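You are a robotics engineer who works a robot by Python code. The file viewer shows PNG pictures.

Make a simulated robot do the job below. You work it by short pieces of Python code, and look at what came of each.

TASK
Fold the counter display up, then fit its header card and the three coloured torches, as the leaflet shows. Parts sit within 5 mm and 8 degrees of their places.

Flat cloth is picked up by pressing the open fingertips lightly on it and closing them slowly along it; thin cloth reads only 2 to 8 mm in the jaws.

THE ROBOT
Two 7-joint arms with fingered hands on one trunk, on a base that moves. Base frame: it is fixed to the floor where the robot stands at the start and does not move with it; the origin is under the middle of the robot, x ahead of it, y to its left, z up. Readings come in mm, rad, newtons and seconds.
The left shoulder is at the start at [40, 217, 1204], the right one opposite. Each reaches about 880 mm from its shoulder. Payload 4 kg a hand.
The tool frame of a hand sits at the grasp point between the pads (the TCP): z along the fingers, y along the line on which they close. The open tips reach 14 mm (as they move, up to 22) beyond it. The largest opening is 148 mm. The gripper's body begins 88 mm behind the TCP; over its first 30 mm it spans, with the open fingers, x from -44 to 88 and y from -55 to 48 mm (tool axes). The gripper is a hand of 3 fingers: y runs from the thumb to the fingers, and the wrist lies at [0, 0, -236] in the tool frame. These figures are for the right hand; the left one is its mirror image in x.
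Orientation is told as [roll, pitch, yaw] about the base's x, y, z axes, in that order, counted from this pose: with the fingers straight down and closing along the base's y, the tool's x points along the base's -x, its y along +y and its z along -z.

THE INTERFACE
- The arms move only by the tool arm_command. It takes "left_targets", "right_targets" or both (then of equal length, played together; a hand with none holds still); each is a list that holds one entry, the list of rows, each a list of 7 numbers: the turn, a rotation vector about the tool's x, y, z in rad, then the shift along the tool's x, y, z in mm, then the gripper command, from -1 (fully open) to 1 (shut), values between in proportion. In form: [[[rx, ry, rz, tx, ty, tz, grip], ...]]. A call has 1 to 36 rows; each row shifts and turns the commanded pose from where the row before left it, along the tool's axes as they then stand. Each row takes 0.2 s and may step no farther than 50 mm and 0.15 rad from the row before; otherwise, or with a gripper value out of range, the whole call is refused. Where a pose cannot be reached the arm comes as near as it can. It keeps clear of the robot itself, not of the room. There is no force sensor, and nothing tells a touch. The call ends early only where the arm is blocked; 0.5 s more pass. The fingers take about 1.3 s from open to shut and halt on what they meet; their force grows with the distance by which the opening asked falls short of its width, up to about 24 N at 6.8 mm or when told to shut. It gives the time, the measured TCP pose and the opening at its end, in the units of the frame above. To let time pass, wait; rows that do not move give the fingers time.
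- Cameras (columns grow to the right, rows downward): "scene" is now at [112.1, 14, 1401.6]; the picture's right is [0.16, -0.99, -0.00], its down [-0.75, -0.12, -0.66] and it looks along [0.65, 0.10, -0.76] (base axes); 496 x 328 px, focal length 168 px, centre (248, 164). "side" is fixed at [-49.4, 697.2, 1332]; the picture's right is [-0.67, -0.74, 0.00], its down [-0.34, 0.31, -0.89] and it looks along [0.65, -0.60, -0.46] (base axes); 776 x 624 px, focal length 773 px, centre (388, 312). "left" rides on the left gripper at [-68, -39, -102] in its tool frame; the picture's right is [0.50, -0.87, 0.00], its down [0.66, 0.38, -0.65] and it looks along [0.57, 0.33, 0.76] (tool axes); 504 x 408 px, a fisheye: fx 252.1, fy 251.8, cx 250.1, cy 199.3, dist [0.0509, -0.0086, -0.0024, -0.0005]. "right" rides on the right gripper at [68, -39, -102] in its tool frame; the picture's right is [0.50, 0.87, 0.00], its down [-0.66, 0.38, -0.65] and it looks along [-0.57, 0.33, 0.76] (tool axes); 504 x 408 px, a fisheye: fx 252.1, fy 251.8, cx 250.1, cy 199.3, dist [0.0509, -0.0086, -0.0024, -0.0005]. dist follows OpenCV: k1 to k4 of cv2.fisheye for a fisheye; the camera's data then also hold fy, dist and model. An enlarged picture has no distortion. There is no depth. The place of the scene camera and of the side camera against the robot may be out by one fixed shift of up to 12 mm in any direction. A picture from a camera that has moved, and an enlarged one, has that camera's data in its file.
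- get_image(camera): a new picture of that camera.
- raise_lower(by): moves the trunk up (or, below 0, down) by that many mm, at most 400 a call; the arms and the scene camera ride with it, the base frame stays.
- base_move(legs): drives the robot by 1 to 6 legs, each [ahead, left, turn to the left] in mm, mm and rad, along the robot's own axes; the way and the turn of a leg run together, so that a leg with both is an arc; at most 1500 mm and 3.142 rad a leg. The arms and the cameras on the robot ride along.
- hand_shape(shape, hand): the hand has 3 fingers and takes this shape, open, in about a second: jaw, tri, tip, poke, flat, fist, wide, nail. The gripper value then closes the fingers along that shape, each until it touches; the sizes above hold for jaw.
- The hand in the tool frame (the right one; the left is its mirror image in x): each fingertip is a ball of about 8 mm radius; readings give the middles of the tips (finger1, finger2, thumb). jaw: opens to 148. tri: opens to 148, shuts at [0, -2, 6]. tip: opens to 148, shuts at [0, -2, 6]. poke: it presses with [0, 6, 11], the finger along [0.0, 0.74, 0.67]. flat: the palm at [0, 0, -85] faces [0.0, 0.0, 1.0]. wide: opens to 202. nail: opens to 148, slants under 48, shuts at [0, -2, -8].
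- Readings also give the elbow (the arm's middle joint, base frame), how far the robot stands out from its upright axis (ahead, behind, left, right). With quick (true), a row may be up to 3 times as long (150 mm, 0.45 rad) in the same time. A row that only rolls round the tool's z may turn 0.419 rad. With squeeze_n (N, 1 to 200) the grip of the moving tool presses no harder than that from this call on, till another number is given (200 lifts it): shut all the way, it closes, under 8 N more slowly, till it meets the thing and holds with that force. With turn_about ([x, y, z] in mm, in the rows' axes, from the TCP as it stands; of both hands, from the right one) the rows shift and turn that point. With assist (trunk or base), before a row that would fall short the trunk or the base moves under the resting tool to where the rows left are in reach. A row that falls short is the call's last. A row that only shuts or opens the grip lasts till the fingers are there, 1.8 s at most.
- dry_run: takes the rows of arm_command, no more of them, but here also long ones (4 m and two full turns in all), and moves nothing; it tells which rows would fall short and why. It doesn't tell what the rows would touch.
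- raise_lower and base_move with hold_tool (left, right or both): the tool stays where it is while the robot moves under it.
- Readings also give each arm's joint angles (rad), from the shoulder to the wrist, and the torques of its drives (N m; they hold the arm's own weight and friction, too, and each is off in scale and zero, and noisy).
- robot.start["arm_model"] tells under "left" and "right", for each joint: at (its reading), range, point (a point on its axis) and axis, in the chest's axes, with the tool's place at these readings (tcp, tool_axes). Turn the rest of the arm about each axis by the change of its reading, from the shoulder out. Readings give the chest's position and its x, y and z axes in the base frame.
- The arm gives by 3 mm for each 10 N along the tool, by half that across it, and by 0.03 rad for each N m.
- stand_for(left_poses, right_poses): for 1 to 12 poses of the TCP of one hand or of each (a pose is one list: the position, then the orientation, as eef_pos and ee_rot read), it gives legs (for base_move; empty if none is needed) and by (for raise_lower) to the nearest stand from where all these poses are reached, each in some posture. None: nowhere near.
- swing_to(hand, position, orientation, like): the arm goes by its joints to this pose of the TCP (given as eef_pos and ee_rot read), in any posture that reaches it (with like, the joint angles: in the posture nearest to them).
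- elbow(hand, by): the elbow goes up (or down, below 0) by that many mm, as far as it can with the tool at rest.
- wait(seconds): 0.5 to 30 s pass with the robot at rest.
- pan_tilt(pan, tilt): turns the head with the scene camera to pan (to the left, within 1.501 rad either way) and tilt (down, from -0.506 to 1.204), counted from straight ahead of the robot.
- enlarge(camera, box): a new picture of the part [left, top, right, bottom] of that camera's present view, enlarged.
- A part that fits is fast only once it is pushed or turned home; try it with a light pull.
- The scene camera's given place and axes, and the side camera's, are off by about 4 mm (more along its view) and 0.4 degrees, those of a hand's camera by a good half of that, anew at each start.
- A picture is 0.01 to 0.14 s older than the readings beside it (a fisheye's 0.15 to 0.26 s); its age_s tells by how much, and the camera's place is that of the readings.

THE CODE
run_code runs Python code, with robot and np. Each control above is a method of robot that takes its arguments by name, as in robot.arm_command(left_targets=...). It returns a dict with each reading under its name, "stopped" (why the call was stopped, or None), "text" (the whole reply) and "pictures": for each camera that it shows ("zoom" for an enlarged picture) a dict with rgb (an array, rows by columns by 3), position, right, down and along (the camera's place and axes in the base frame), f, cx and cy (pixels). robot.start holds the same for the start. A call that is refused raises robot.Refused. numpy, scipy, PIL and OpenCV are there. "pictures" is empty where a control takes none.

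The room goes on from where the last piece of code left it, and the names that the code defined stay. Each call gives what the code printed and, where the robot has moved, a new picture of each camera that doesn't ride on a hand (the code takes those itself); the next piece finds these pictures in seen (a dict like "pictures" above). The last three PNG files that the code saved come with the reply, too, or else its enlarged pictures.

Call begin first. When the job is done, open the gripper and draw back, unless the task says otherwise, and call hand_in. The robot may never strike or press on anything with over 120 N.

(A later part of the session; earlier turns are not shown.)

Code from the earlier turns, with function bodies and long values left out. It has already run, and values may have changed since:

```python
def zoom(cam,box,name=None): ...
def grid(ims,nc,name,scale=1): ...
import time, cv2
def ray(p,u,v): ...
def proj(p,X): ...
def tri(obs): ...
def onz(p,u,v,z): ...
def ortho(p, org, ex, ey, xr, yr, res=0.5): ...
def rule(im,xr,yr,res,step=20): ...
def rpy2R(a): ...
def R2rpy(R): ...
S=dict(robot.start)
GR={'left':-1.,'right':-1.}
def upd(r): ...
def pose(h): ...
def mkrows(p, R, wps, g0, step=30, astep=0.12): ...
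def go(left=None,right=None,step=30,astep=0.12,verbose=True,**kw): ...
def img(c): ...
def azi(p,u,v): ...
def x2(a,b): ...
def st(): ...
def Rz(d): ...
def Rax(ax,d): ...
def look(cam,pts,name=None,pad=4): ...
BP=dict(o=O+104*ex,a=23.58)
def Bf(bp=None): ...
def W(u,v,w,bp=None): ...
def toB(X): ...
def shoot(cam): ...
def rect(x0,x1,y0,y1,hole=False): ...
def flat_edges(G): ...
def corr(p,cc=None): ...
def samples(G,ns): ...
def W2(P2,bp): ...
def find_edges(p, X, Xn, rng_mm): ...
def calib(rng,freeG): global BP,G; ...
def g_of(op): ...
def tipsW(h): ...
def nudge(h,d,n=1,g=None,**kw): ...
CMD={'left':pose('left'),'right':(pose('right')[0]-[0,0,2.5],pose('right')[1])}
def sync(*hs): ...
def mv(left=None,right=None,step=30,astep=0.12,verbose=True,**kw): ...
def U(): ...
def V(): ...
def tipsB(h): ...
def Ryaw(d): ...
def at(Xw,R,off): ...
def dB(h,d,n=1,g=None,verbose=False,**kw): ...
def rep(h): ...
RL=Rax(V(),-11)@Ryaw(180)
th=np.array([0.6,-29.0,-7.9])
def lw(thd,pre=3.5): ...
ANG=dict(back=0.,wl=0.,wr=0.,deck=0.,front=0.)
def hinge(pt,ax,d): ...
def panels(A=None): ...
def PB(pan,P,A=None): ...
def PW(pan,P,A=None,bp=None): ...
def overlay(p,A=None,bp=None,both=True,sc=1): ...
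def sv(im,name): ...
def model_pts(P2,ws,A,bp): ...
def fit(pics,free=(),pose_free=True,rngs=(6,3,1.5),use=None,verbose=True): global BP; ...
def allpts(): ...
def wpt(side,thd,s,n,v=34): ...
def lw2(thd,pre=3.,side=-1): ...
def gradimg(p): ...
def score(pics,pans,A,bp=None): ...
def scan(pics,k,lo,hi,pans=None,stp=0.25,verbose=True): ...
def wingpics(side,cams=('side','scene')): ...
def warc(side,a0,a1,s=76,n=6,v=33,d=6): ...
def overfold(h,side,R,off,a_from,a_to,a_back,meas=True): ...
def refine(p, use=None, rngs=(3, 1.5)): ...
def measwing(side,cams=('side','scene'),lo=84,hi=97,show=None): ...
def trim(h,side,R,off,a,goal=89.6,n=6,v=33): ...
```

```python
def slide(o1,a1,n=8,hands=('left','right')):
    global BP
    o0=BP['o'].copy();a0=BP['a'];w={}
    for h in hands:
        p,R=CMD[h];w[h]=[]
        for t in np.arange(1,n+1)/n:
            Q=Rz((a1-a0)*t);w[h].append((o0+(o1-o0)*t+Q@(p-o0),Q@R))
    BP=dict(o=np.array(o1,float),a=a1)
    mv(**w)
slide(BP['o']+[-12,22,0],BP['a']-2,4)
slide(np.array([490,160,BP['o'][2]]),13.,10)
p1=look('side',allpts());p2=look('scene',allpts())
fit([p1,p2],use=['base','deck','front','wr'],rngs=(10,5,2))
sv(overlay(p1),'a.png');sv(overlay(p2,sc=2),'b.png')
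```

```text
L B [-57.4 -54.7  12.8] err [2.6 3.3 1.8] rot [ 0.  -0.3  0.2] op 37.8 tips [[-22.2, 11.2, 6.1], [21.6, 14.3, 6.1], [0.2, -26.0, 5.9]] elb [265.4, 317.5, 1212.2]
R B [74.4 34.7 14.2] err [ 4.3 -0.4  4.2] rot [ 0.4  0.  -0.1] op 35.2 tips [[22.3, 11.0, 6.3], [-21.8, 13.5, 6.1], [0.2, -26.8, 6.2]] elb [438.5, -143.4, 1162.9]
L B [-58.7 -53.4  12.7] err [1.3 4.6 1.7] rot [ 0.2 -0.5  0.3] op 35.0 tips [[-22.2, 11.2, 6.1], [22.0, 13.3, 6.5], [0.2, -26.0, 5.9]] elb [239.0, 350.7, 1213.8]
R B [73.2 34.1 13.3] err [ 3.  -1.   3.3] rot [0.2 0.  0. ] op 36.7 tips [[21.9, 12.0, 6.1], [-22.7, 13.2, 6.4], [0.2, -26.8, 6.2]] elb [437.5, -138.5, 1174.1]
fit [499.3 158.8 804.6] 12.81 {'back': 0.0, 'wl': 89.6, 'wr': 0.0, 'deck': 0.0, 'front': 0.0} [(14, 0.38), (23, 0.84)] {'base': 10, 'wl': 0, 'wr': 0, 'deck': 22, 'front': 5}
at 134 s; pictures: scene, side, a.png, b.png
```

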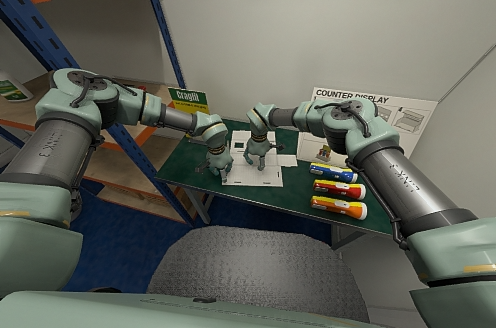

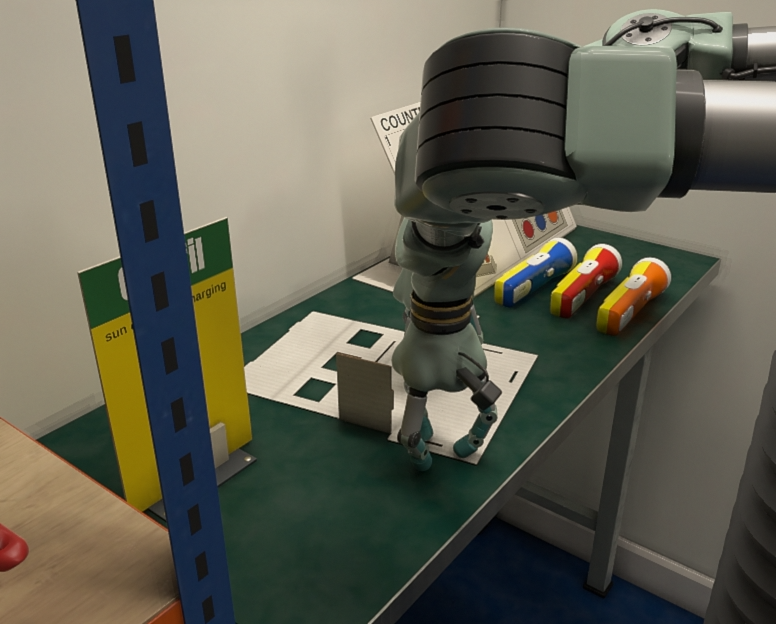

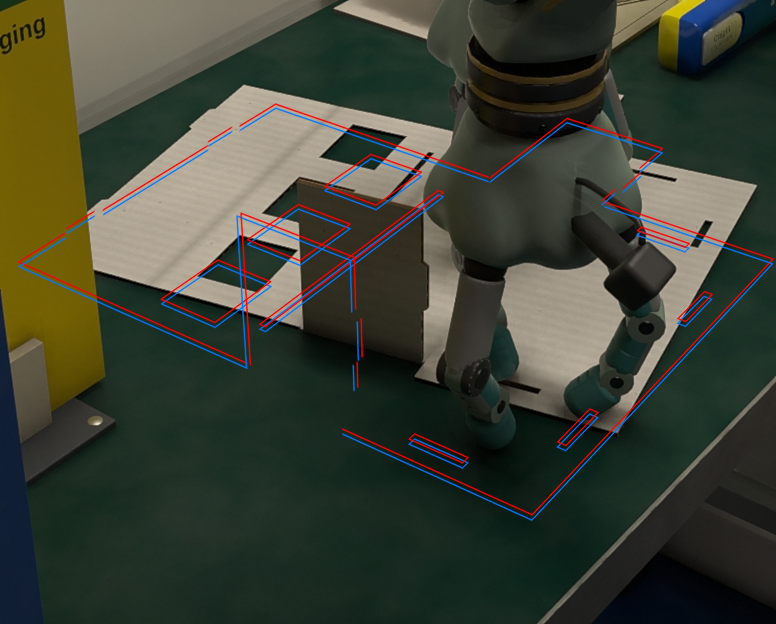

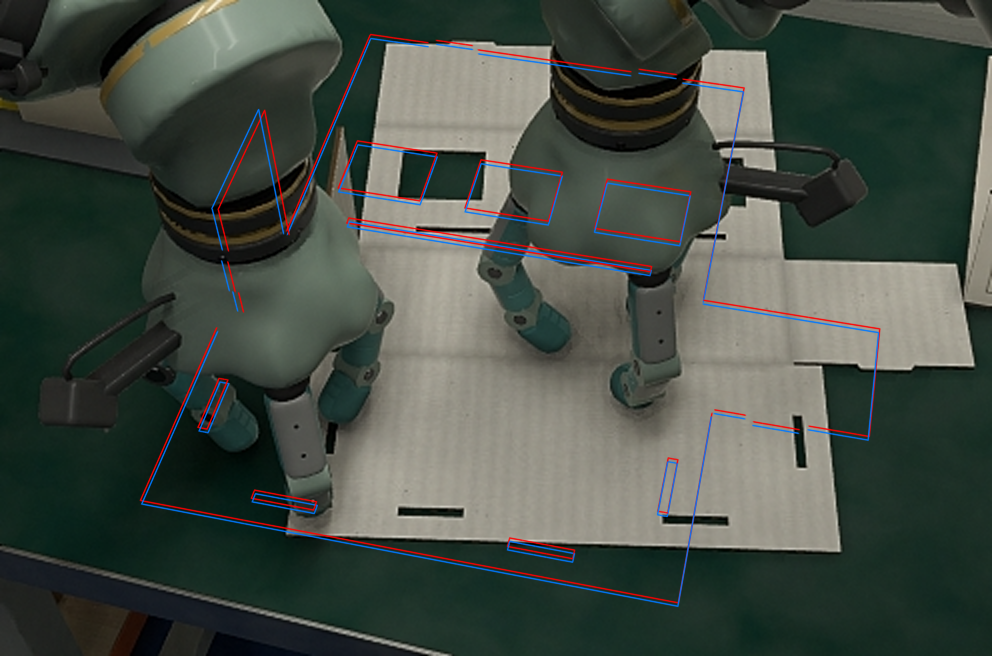

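```python
BP=dict(o=np.array([527.5,112.9,804.6]),a=23.0)
mv(left=[(CMD['left'][0]+[0,0,20],None,None,2),(W(-120,-130,140),Ryaw(180))],right=[(CMD['right'][0]+[0,0,30],None,None,2),(W(90,50,60),Ryaw(30))])
p1=look('side',allpts());p2=look('scene',allpts())
fit([p1,p2],use=['base','deck','front','wr'],rngs=(5,2))
RR=Rax(U(),15)@Ryaw(30)
f1=np.array([22.5,13,6.])
print(Bf().T@RR)
mv(right=[(at(W(126,86,30),RR,f1),RR),(at(W(126,86,10),RR,f1),RR,None,3)]);print(tipsB('right'))
sv(overlay(look('scene',allpts()),sc=2),'b.png')
```

```text
L B [-121.5 -125.5  138.8] err [-1.5  4.5 -1.2] rot [-0.4 -0.2  0.2] op 35.3 tips [[-22.2, 12.7, 5.8], [22.0, 13.3, 6.5], [0.2, -26.0, 5.9]] elb [203.1, 370.8, 1301.2]
R B [91.5 48.4 56.5] err [ 1.5 -1.6 -3.5] rot [-0.1  0.   0.2] op 37.3 tips [[23.0, 13.5, 6.2], [-22.1, 13.1, 6.5], [0.2, -26.8, 6.2]] elb [452.1, -172.9, 1193.6]
fit [527.3 113.4 804.6] 23.0 {'back': 0.0, 'wl': 89.6, 'wr': 0.0, 'deck': 0.0, 'front': 0.0} [(270, 0.14), (312, 0.01)] {'base': 213, 'wl': 0, 'wr': 46, 'deck': 244, 'front': 79}
[[ 0.5 -0.9 -0. ]
 [-0.8 -0.5  0.3]
 [-0.2 -0.1 -1. ]]
R B [127.2 109.3  22.2] err [ 1.2 -0.2 -0.3] rot [0.1 0.1 0.2] op 37.3 tips [[23.0, 13.5, 6.2], [-22.1, 13.1, 6.5], [0.2, -26.8, 6.2]] elb [459.6, -190.0, 1166.3]
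[[127.1  85.2   9.3]
 [104.7 123.1  19.2]
 [150.4 123.8  19.6]]
at 138 s; pictures: scene, side, b.png
```

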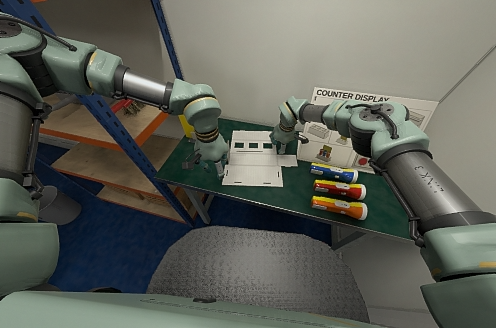

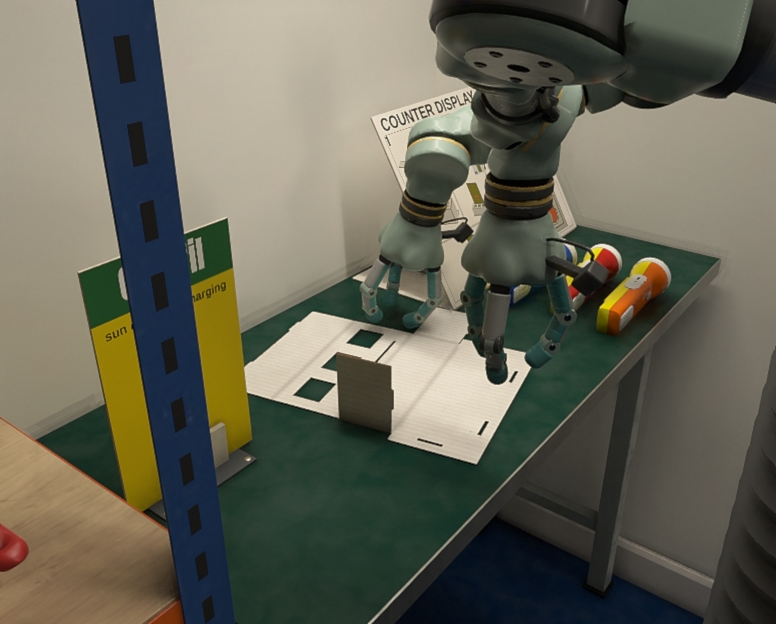

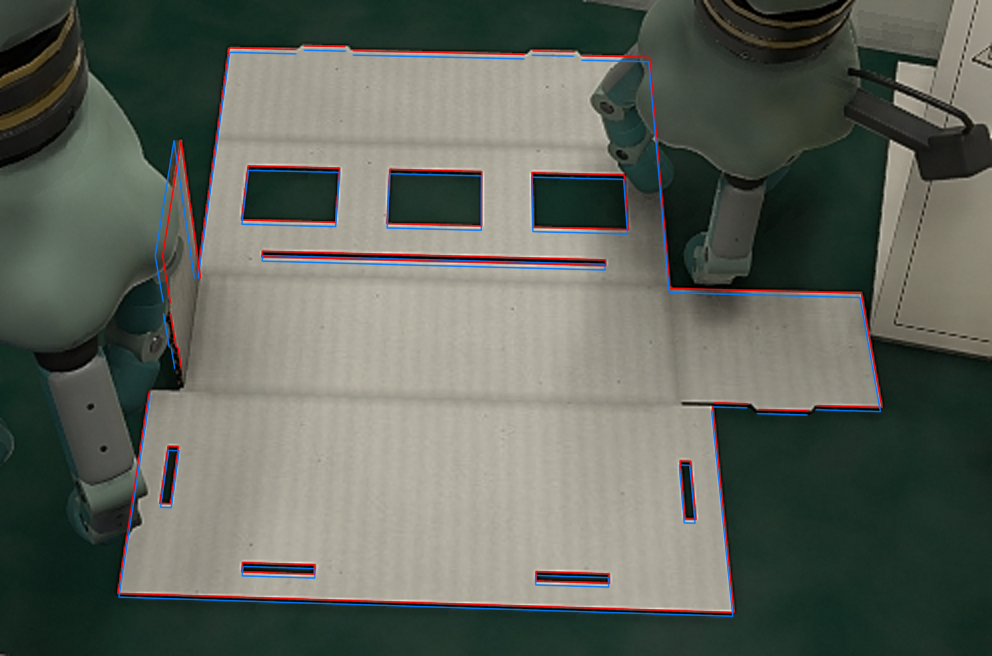

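```python
dB('right',[0,0,-5],2);rep('right')
dB('right',[-7,-7,0],2);rep('right')
def refit(use=('base','deck','front','wr'),rngs=(10,5,2),free=()):
    p1=look('side',allpts(),None,8);p2=look('scene',allpts(),None,6)
    fit([p1,p2],free,use=list(use),rngs=rngs);return p1,p2
for i in range(2):
    d=np.array([-9.,-6,0]);dB('right',d,3);rep('right')
    BP['o']=BP['o']+Bf()@d*0.7;p1,p2=refit()
sv(overlay(p1),'a.png');sv(overlay(p2,sc=2),'b.png')
```

```text
cmd [126.  109.5  17.5] B [125.3 106.5  16.8] tipz [ 3.8 13.8 14.3] [[23.0, 13.5, 6.2], [-22.1, 13.1, 6.5], [0.2, -26.8, 6.2]] [20.7 -1.9  4.4 -1.3]
cmd [119.  102.5  17.5] B [119.2 101.7  18.1] tipz [ 5.2 15.1 15.6] [[22.7, 12.8, 6.3], [-22.1, 13.1, 6.5], [0.2, -26.8, 6.2]] [21.8 -1.2  4.2 -0.9]
cmd [110.   96.5  17.5] B [110.7  94.8  16.6] tipz [ 3.7 13.6 14. ] [[22.0, 12.7, 6.5], [-22.1, 13.1, 6.5], [0.2, -26.8, 6.2]] [20.9 -2.3  4.8 -0.5]
fit [525.1 116.1 804.6] 22.92 {'back': 0.0, 'wl': 89.6, 'wr': 0.0, 'deck': 0.0, 'front': 0.0} [(246, 0.14), (287, 0.01)] {'base': 211, 'wl': 0, 'wr': 35, 'deck': 208, 'front': 79}
cmd [104.2  91.7  17.5] B [103.8  89.1  18.2] tipz [ 6.1 15.2 15.7] [[22.1, 12.9, 5.6], [-22.1, 13.1, 6.5], [0.2, -26.8, 6.2]] [20.1 -2.1  4.9 -1.1]
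fit [516.4 125.9 804.6] 22.15 {'back': 0.0, 'wl': 89.6, 'wr': 0.0, 'deck': 0.0, 'front': 0.0} [(250, 0.13), (261, 0.01)] {'base': 197, 'wl': 0, 'wr': 35, 'deck': 202, 'front': 77}
at 143 s; pictures: scene, side, a.png, b.png
```

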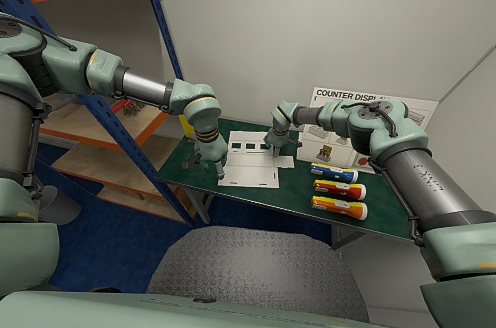

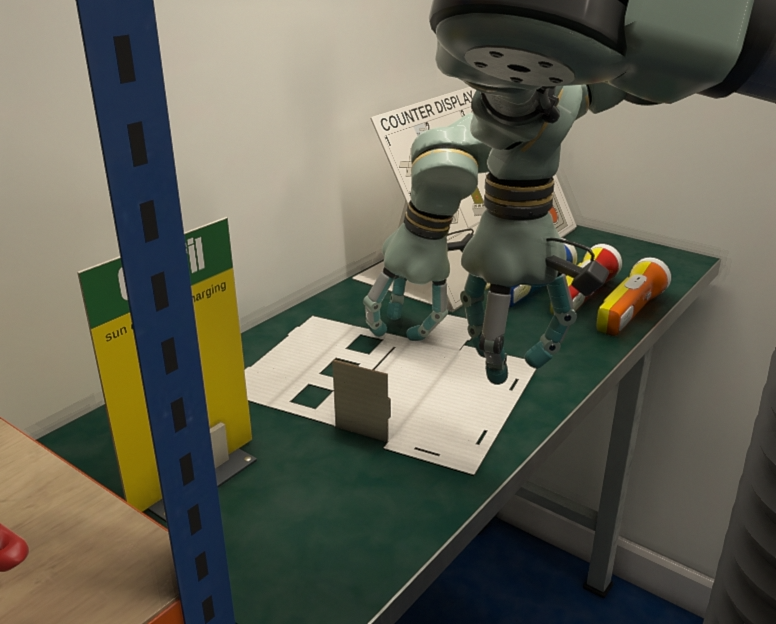

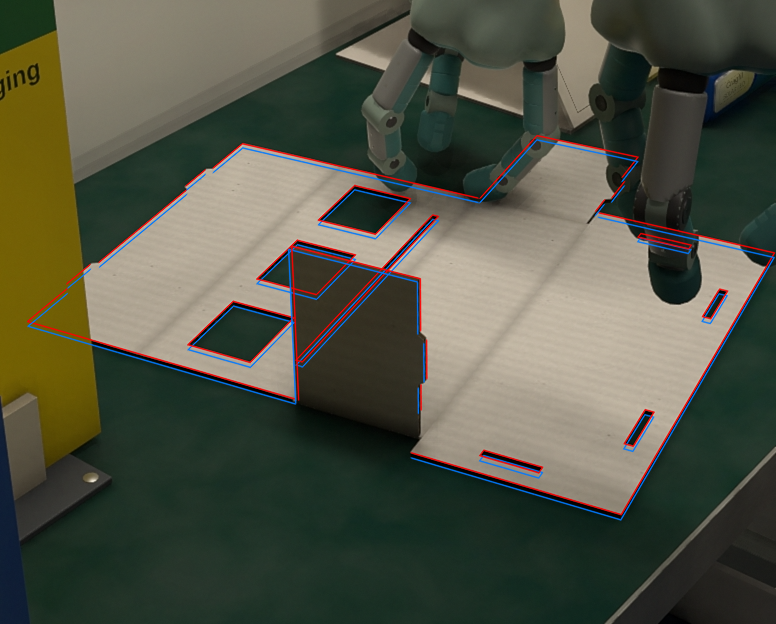

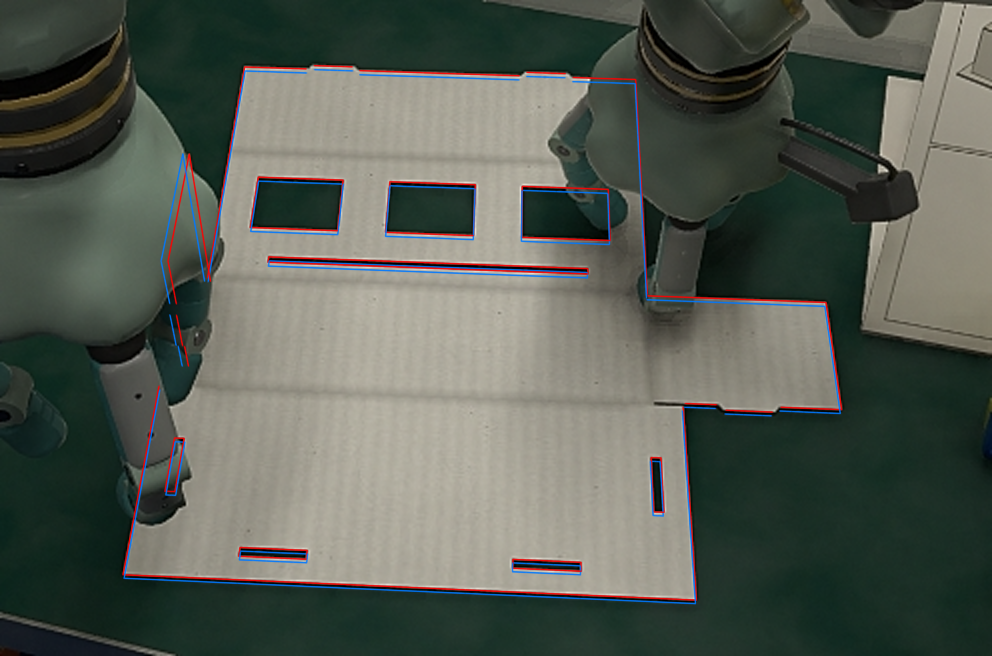

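```python
for i in range(3):
    d=np.array([-12.,-11,0]);dB('right',d,3)
    BP['o']=BP['o']+Bf()@(d+[0,2,0]);BP['a']-=1.5;p1,p2=refit()
rep('right')
n_=np.array([0.984,0.178,0]);print('edge dist',W(-124.5,-104,0)@n_-373,W(124.5,-104,0)@n_-373,'card',toB([576,336,804]),toB([548,495,804]),'leaflet',toB([660,-50,804]))
sv(overlay(p1),'a.png');sv(overlay(p2,sc=2),'b.png')
```

```text
fit [507.2 134.6 804.6] 20.19 {'back': 0.0, 'wl': 89.6, 'wr': 0.0, 'deck': 0.0, 'front': 0.0} [(254, 0.14), (257, 0.03)] {'base': 208, 'wl': 0, 'wr': 34, 'deck': 193, 'front': 76}
fit [492.8 145.5 804.6] 18.15 {'back': 0.0, 'wl': 89.6, 'wr': 0.0, 'deck': 0.0, 'front': 0.0} [(251, 0.13), (268, 0.01)] {'base': 226, 'wl': 0, 'wr': 32, 'deck': 185, 'front': 76}
fit [481.3 157.4 804.6] 16.55 {'back': 0.0, 'wl': 89.6, 'wr': 0.0, 'deck': 0.0, 'front': 0.0} [(254, 0.14), (254, 0.02)] {'base': 231, 'wl': 0, 'wr': 31, 'deck': 174, 'front': 72}
cmd [111.7  97.7  17.5] B [111.3  96.2  16.8] tipz [ 4.2 13.8 14.3] [[21.9, 12.1, 6.3], [-22.1, 13.1, 6.5], [0.2, -26.8, 6.2]] [18.3 -2.   4.6  0.4]
edge dist 11.578799935886991 38.89657069452903 card [-144.2  141.7   -0.6] [-304.6  160.1   -0.6] leaflet [249.7 112.2  -0.6]
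at 146 s; pictures: scene, side, a.png, b.png
```

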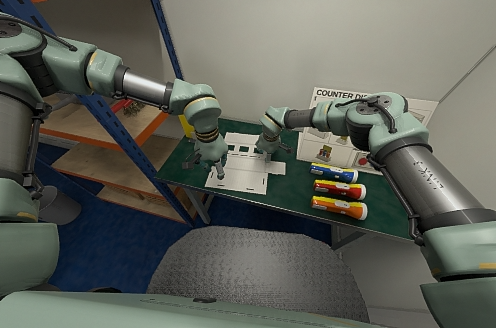

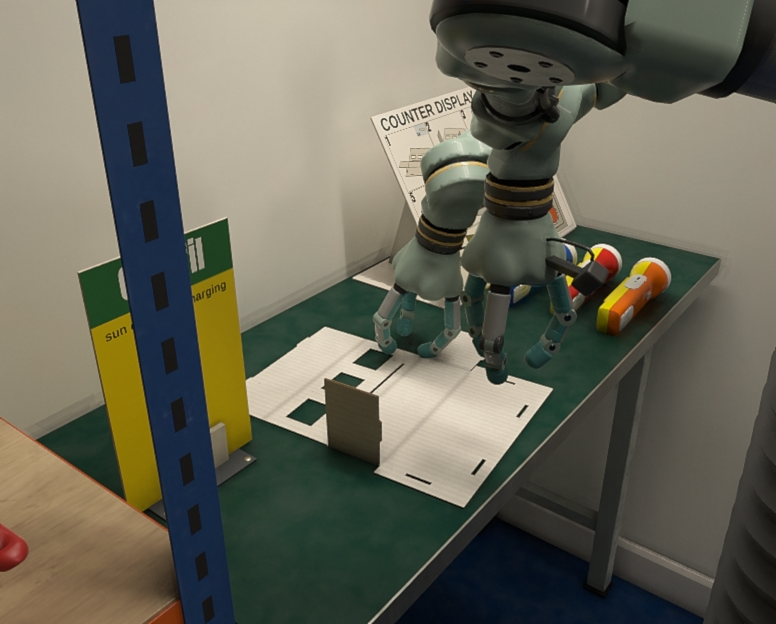

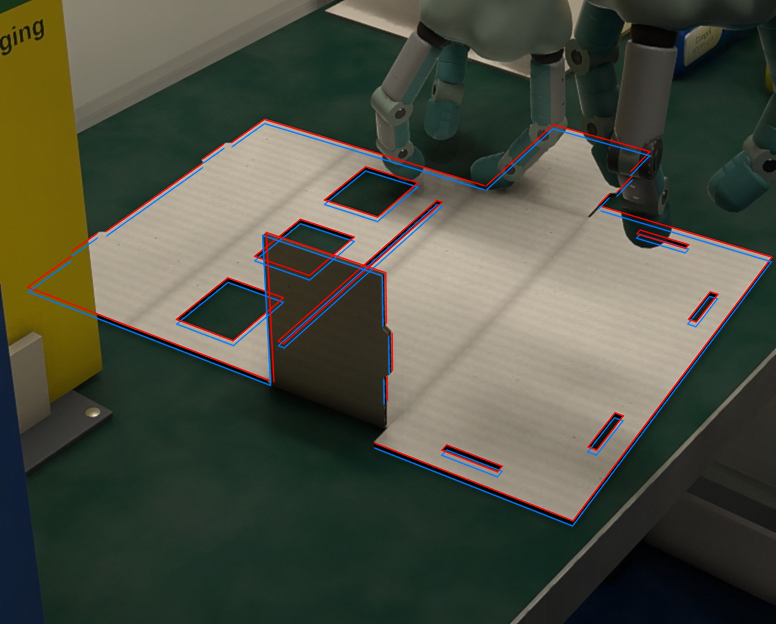

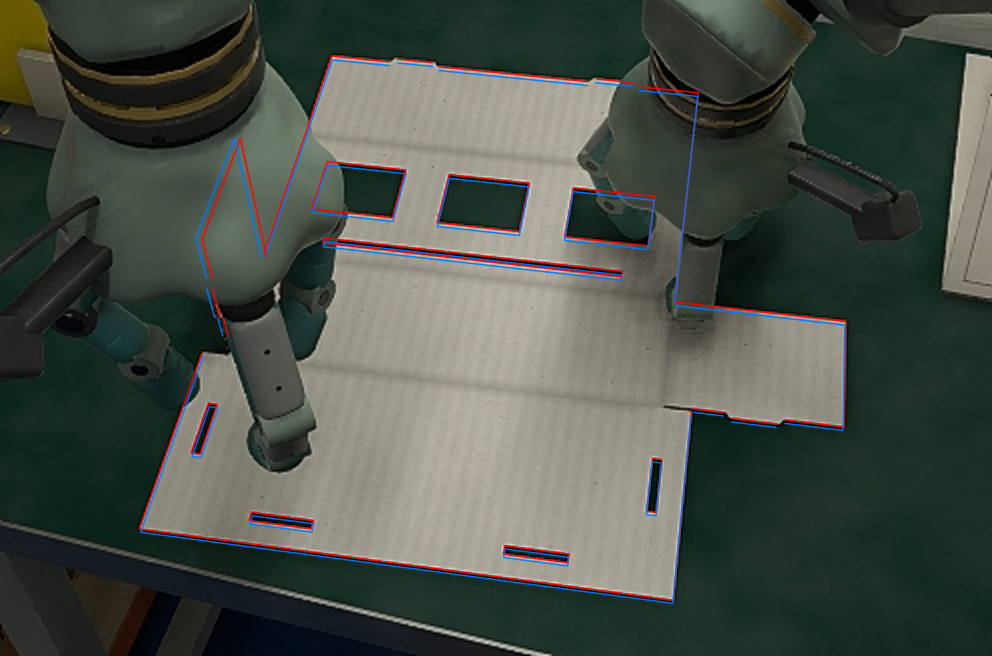

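```python
dB('right',[3,3,0],1);dB('right',[0,0,40],2)
mv(right=[(W(180,30,90),Ryaw(0))],verbose=False)
upd(robot.hand_shape(shape='nail',hand='right'));GR['right']=-1
mv(right=[(None,None,g_of(42))])
refit(rngs=(3,1.5))
mv(left=[(W(-64,35,130),Ryaw(120))]);
def settle(h,p,R,n=2,it=2,tol=0.8):
    # free-air: bring the measured pose onto the aim
    mv(**{h:[(p,R,None,n)]},verbose=False)
    for i in range(it):
        e=p-pose(h)[0]
        if np.linalg.norm(e)<tol: break
        mv(**{h:[(CMD[h][0]+0.8*e,R,None,2)]},verbose=False)
    OFF[h]=CMD[h][0]-p
    return toB(pose(h)[0])-toB(p)
OFF={'left':np.zeros(3),'right':np.zeros(3)}
print(settle('left',W(-64,35,110),Ryaw(120)),OFF)
dB('left',[0,0,-88],4);rep('left');dB('left',[0,0,-12.5],3);rep('left')
RR=Rax(V(),11)@Ryaw(0)
thr=np.array(S['right_fingertips'][2])
mv(right=[(at(W(213,33,30),RR,thr),RR),(at(W(213,33,10),RR,thr),RR,None,3)]);print(tipsB('right'))
ps=measwing(-1,show='a.png')
```

```text
R B [181.4  27.6  90.3] err [ 1.4 -2.4  0.3] rot [0.1 0.1 0.1] op 38.2 tips [[19.5, 11.3, -10.7], [-19.3, 11.0, -9.9], [0.3, -27.9, -8.3]] elb [470.1, -252.1, 1244.8]
fit [480.5 158.3 804.6] 16.13 {'back': 0.0, 'wl': 89.6, 'wr': 0.0, 'deck': 0.0, 'front': 0.0} [(287, 0.15), (305, 0.01)] {'base': 231, 'wl': 0, 'wr': 52, 'deck': 220, 'front': 89}
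L B [-65.1  38.8 128.7] err [-1.1  3.8 -1.3] rot [-0.4  0.1 -0.1] op 35.3 tips [[-22.2, 12.7, 5.8], [22.0, 13.3, 6.5], [0.2, -26.0, 5.9]] elb [251.2, 324.6, 1272.4]
[ 0.9 -0.1  0.4] {'left': array([-3.3, -3.1,  1.6]), 'right': array([0., 0., 0.])}
cmd [-62.   30.9  23.6] B [-63.8  34.8  22.7] tipz [17.1 16.2 16.7] [[-22.2, 12.7, 5.8], [22.0, 13.3, 6.5], [0.2, -26.0, 5.9]] [20.3  0.7  6.3 -0.7]
cmd [-62.   30.9  11.1] B [-64.4  34.   14.1] tipz [8.3 7.6 8.2] [[-22.2, 12.7, 5.8], [22.0, 13.3, 6.5], [0.2, -26.0, 5.9]] [16.  -0.8  4.9 -0.4]
R B [185.   30.    7.7] err [ 2.1 -2.5 -0.4] rot [ 0.  -0.2  0. ] op 40.6 tips [[24.9, 15.4, -7.8], [-25.1, 14.8, -7.5], [-0.5, -29.2, -7.6]] elb [473.8, -284.0, 1175.5]
[[171.3   5.1  18.3]
 [171.8  55.1  17.8]
 [215.1  30.5   9.7]]
wl [89.4 88.7]
at 164 s; pictures: scene, side, a.png
```

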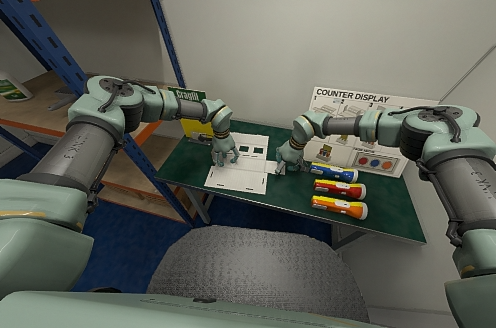

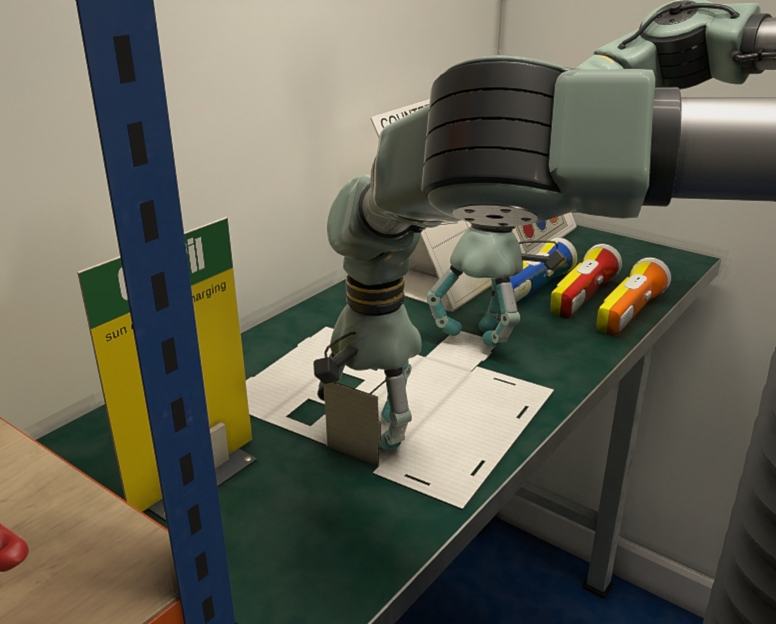

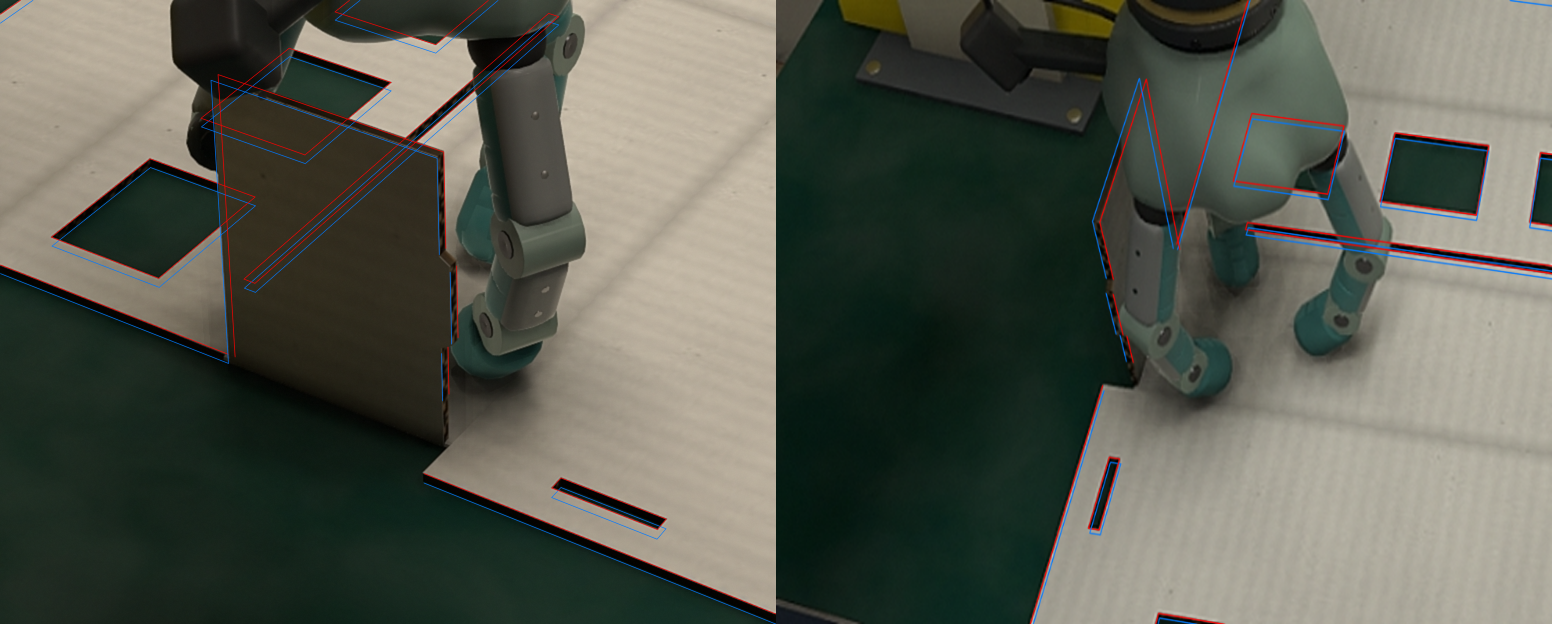

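```python
dB('left',[0,0,-1.5]);
thr=np.array([-0.5,-29.2,-7.6])
def thB(h): return toB(CMD[h][0]+CMD[h][1]@thr)
mv(right=[(at(W(208,35,2),RR,thr),RR,None,3)],verbose=False);rep('right');print(tipsB('right')[2])
for u in(203,200,198):
    mv(right=[(at(W(u,35,2),RR,thr),RR,None,2)],verbose=False);rep('right');print(tipsB('right')[2])
for i in range(3):
    dB('right',[0,0,4],2);rep('right');print(tipsB('right')[2])
ANG['wr']=7
p1,p2=refit(('base','deck','front'),(5,2))
ps=wingpics(1,('scene','right'));scan(ps,'wr',-1,15)
grid([cv2.resize(overlay(p,sc=2),(776,624)) for p in ps],2,'a.png')
```

```text
cmd [177.9  34.5   0.1] B [179.8  34.2  -0.6] tipz [9.9 9.6 1.4] [[24.9, 15.4, -7.8], [-25.1, 14.8, -7.5], [-0.5, -29.2, -7.6]] [18.1 -2.4  5.4  0.2]
[209.9  34.7   1.4]
cmd [172.9  34.5   0.1] B [172.3  32.2   1.5] tipz [11.9 11.7  4. ] [[24.9, 15.4, -7.8], [-25.1, 14.8, -7.5], [0.0, -29.6, -8.1]] [18.6 -2.9  5.8  0.9]
[202.9  32.1   4. ]
cmd [169.9  34.5   0.1] B [172.8  32.4   0.8] tipz [11.2 10.9  3.3] [[24.9, 15.4, -7.8], [-25.1, 14.8, -7.5], [0.6, -31.3, -8.3]] [18.2 -4.5  6.6  0.6]
[205.   31.7   3.3]
cmd [167.9  34.5   0.1] B [172.6  32.6   0.5] tipz [11.  10.5  3. ] [[24.9, 15.4, -7.8], [-25.1, 14.8, -7.5], [0.6, -31.3, -8.3]] [17.9 -6.3  7.8  1.8]
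[204.9  31.9   3. ]
cmd [167.9  34.5   4.1] B [171.4  33.5   3.4] tipz [13.9 13.5  6. ] [[24.9, 15.4, -7.8], [-25.1, 14.8, -7.5], [0.0, -28.8, -8.1]] [19.6 -4.3  8.3  2.1]
[201.2  33.4   6. ]
cmd [167.9  34.5   8.1] B [171.3  34.3   9.5] tipz [20.1 19.6 11.9] [[24.9, 15.4, -7.8], [-25.1, 14.8, -7.5], [0.2, -28.4, -7.8]] [19.6 -4.4  7.7  1.7]
[200.7  34.   11.9]
cmd [167.9  34.5  12.1] B [170.   33.2  12.7] tipz [23.3 22.8 15. ] [[24.9, 15.4, -7.8], [-25.1, 14.8, -7.5], [0.2, -28.4, -7.8]] [19.5 -3.1  7.2  1.3]
[199.3  33.   15. ]
fit [479.4 162.5 804.6] 16.02 {'back': 0.0, 'wl': 89.0, 'wr': 7.0, 'deck': 0.0, 'front': 0.0} [(217, 0.15), (238, 0.11)] {'base': 246, 'wl': 0, 'wr': 0, 'deck': 142, 'front': 67}
wr [(7.5, 0.29), (8.75, 0.275), (9.75, 0.266)]
at 171 s; pictures: scene, side, a.png
```

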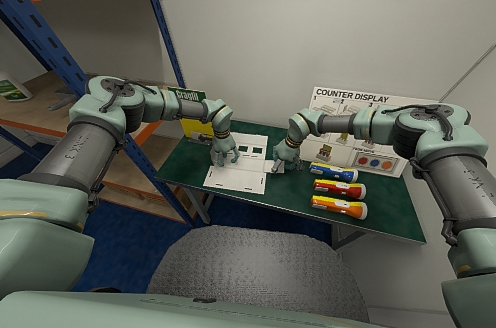

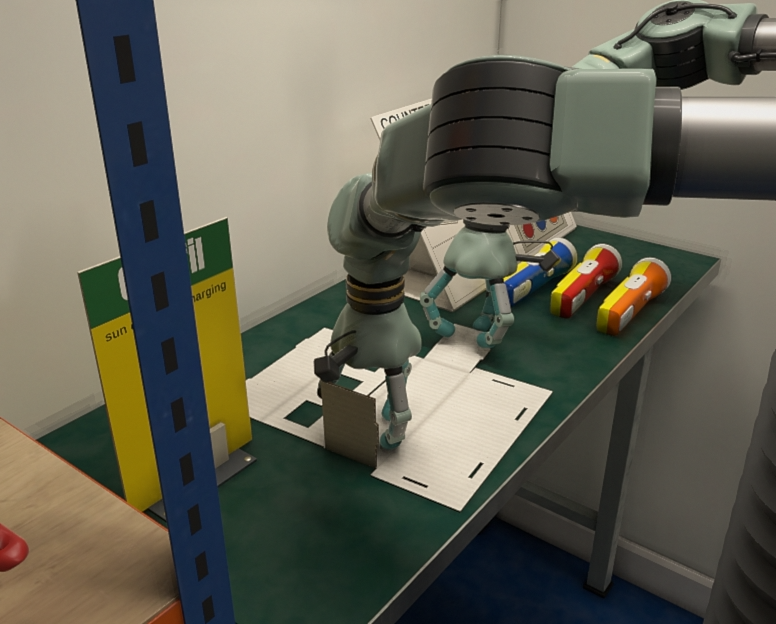

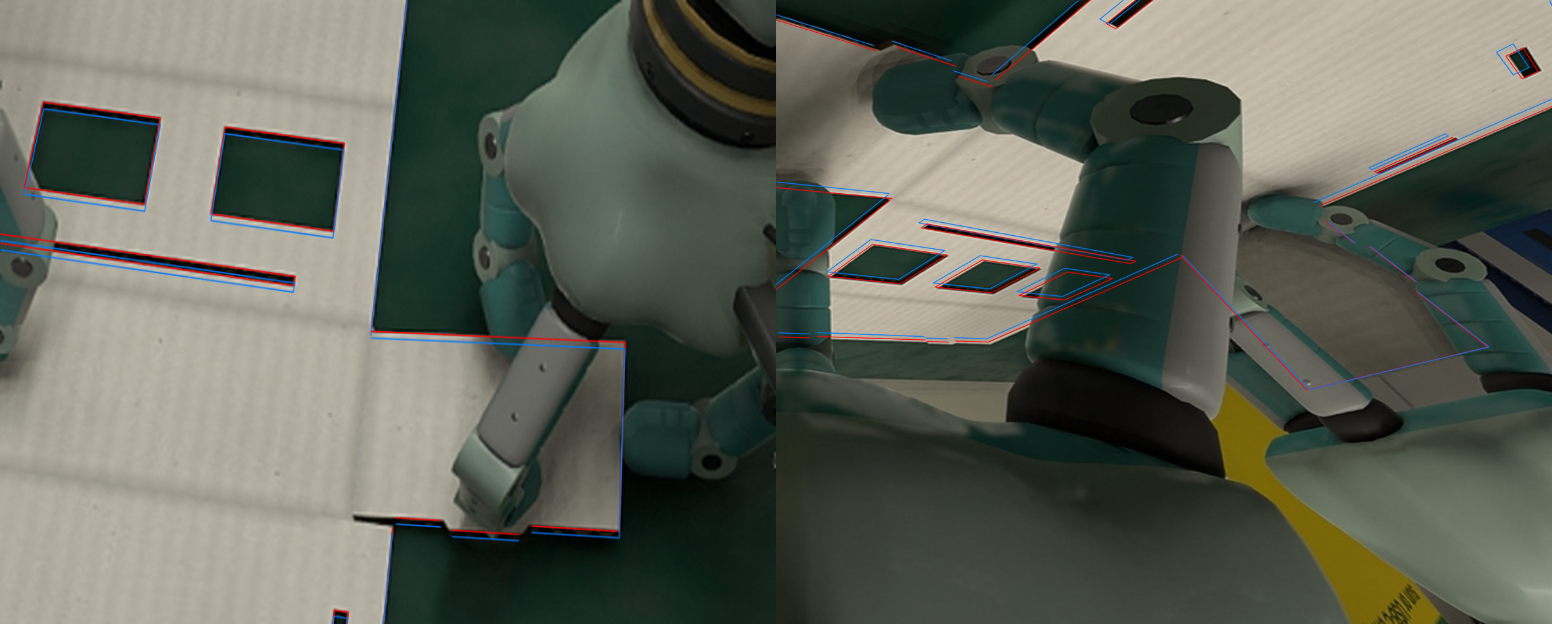

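```python
def rw(thd,pre=5.):
    t=np.radians(thd)
    return wpt(1,thd,88.4-pre,-1.5,35)+[4.5,0,2.5]
ims=[]
for a0,a1 in((7.5,19.5),(19.5,31.5),(31.5,43.5),(43.5,55.5)):
    mv(right=[(at(W(*rw(a)),RR,thr),RR) for a in np.arange(a0+3,a1+.1,3)],verbose=False);rep('right')
    p1,p2=refit(('base','deck','front'),(4,2));print(tipsB('right')[2],rw(a1,0))
    ps=wingpics(1,('scene','side'));scan(ps,'wr',0,a1+10,stp=0.5)
    ims.append(overlay(ps[0]))
    if ANG['wr']<a1-10: break
grid(ims,2,'a.png',1.4)
```

```text
cmd [163.   34.4  28.4] B [167.9  33.6  26.7] tipz [37.2 36.8 29. ] [[24.9, 15.4, -7.8], [-25.1, 14.8, -7.5], [0.3, -30.7, -8.1]] [20.  -5.9  8.6  1.1]
fit [479.4 162.5 804.6] 16.03 {'back': 0.0, 'wl': 89.0, 'wr': 7.5, 'deck': 0.0, 'front': 0.0} [(216, 0.15), (238, 0.01)] {'base': 246, 'wl': 0, 'wr': 0, 'deck': 142, 'front': 66}
[199.6  33.2  29. ] [197.8  35.   31.9]
wr [(17.0, 0.353), (19.0, 0.312), (27.0, 0.108)]
cmd [155.2  34.5  44. ] B [155.   33.6  43.4] tipz [53.9 53.6 46.4] [[24.9, 15.4, -7.8], [-25.1, 14.8, -7.5], [0.1, -27.1, -8.2]] [20.1 -0.7  6.2  0.3]
fit [479.2 163.7 804.6] 16.1 {'back': 0.0, 'wl': 89.0, 'wr': 17.0, 'deck': 0.0, 'front': 0.0} [(216, 0.15), (236, 0.02)] {'base': 246, 'wl': 0, 'wr': 0, 'deck': 140, 'front': 66}
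[184.4  33.1  46.4] [189.5  35.   48.5]
wr [(3.5, 0.365), (5.5, 0.312), (40.5, 0.068)]
at 174 s; pictures: scene, side, a.png
```

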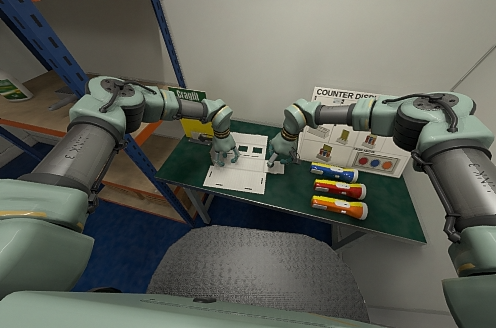

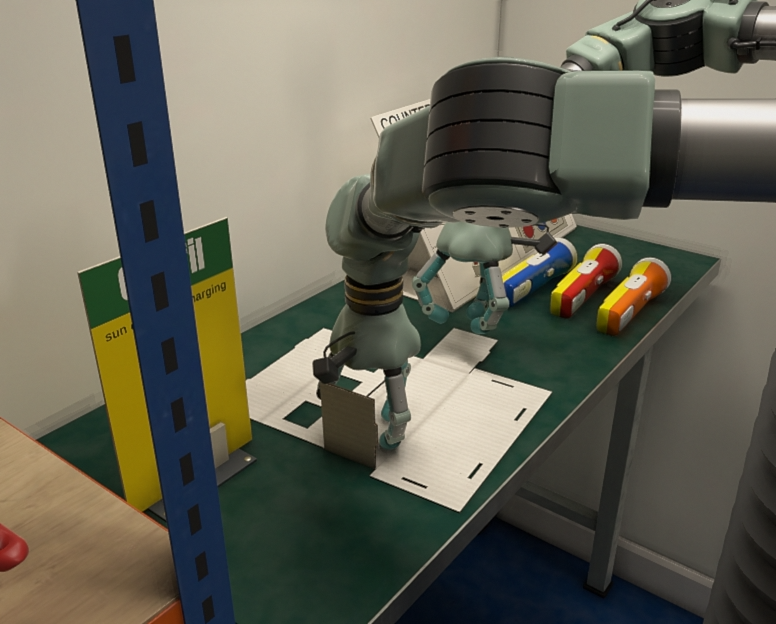

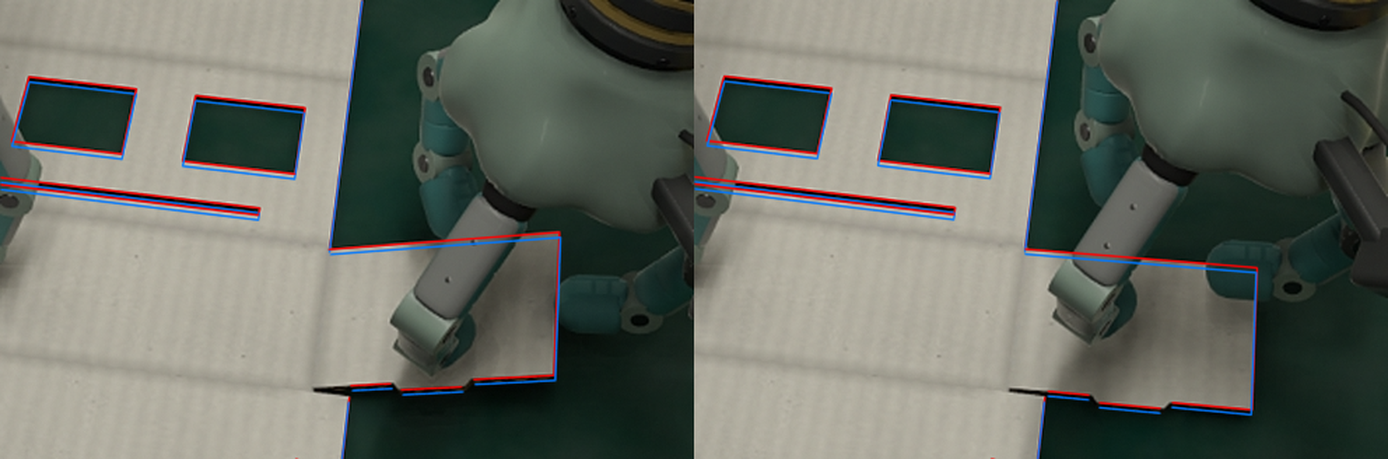

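```python
mv(right=[(at(W(212,35,46),RR,thr),RR),(at(W(210,35,8),RR,thr),RR,None,3)],verbose=False)
mv(right=[(at(W(209,35,2.3),RR,thr),RR,None,2)],verbose=False);print(tipsB('right')[2])
mv(right=[(at(W(200,35,2.3),RR,thr),RR,None,3)],verbose=False);rep('right');print(tipsB('right')[2])
def rw(thd,pre=4.):
    return wpt(1,thd,88.4-pre,1.5,35)+[4.5,0,0.]
ims=[]
for a0,a1 in((3.5,18.5),(18.5,30.5),(30.5,42.5),(42.5,57.5)):
    mv(right=[(at(W(*rw(a)),RR,thr),RR) for a in np.arange(a0+3,a1+.1,3)],verbose=False);rep('right')
    p1,p2=refit(('base','deck','front'),(4,2));print(tipsB('right')[2],rw(a1,0))
    ps=wingpics(1,('scene','side'));scan(ps,'wr',0,a1+10,stp=0.5)
    ims.append(overlay(ps[0]))
    if ANG['wr']<a1-10: break
grid(ims,2,'a.png',1.4)
```

```text
[209.4  32.5   3.5]
cmd [169.9  34.5   0.4] B [172.8  33.2   0.2] tipz [10.7 10.4  2.4] [[24.9, 15.4, -7.8], [-25.1, 14.8, -7.5], [-0.7, -31.0, -8.1]] [18.1 -4.   6.3  1.5]
[204.7  33.8   2.4]
cmd [165.4  34.5  22. ] B [169.2  33.6  21.3] tipz [31.9 31.4 25.4] [[24.9, 15.4, -7.8], [-25.1, 14.8, -7.5], [-0.1, -28.9, -9.6]] [19.7 -4.1  8.   1.5]
fit [479.2 164.1 804.6] 16.12 {'back': 0.0, 'wl': 89.0, 'wr': 3.5, 'deck': 0.0, 'front': 0.0} [(217, 0.14), (235, 0.22)] {'base': 246, 'wl': 0, 'wr': 0, 'deck': 141, 'front': 65}
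[199.8  33.5  25.4] [199.3  35.   25.1]
wr [(17.0, 0.328), (18.5, 0.287), (25.0, 0.13)]
cmd [158.3  34.5  38.2] B [164.   33.2  38.4] tipz [48.9 48.5 40.4] [[24.9, 15.4, -7.8], [-25.1, 14.8, -7.5], [0.4, -28.9, -7.4]] [18.4 -5.8  7.8  1.7]
fit [479.2 164.2 804.6] 16.13 {'back': 0.0, 'wl': 89.0, 'wr': 17.0, 'deck': 0.0, 'front': 0.0} [(216, 0.14), (234, 0.0)] {'base': 246, 'wl': 0, 'wr': 0, 'deck': 139, 'front': 65}
[193.9  32.6  40.4] [191.9  35.   42.1]
wr [(29.5, 0.331), (36.0, 0.121), (39.5, 0.108)]
cmd [148.1  34.5  52.5] B [153.3  34.6  54.2] tipz [64.7 64.2 57.3] [[24.9, 15.4, -7.8], [-25.1, 14.8, -7.5], [0.4, -28.0, -8.4]] [17.9 -5.2  7.3  0.3]
fit [479.2 164.3 804.6] 16.13 {'back': 0.0, 'wl': 89.0, 'wr': 29.5, 'deck': 0.0, 'front': 0.0} [(216, 0.15), (236, 0.02)] {'base': 246, 'wl': 0, 'wr': 0, 'deck': 141, 'front': 65}
[182.5  34.   57.3] [181.1  35.   57.1]
wr [(41.5, 0.324), (43.0, 0.262), (49.0, 0.104)]
cmd [131.4  34.5  67. ] B [131.8  32.1  68. ] tipz [78.5 78.2 71. ] [[24.9, 15.4, -7.8], [-25.1, 14.8, -7.5], [0.4, -28.0, -8.4]] [20.  -1.9  6.3 -0.7]
fit [479.2 164.3 804.6] 16.16 {'back': 0.0, 'wl': 89.0, 'wr': 41.5, 'deck': 0.0, 'front': 0.0} [(216, 0.15), (206, 0.02)] {'base': 246, 'wl': 0, 'wr': 0, 'deck': 125, 'front': 51}
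[160.9  31.7  71. ] [163.7  35.   72.2]
wr [(60.5, 0.38), (62.5, 0.285), (52.5, 0.073)]
at 183 s; pictures: scene, side, a.png
```

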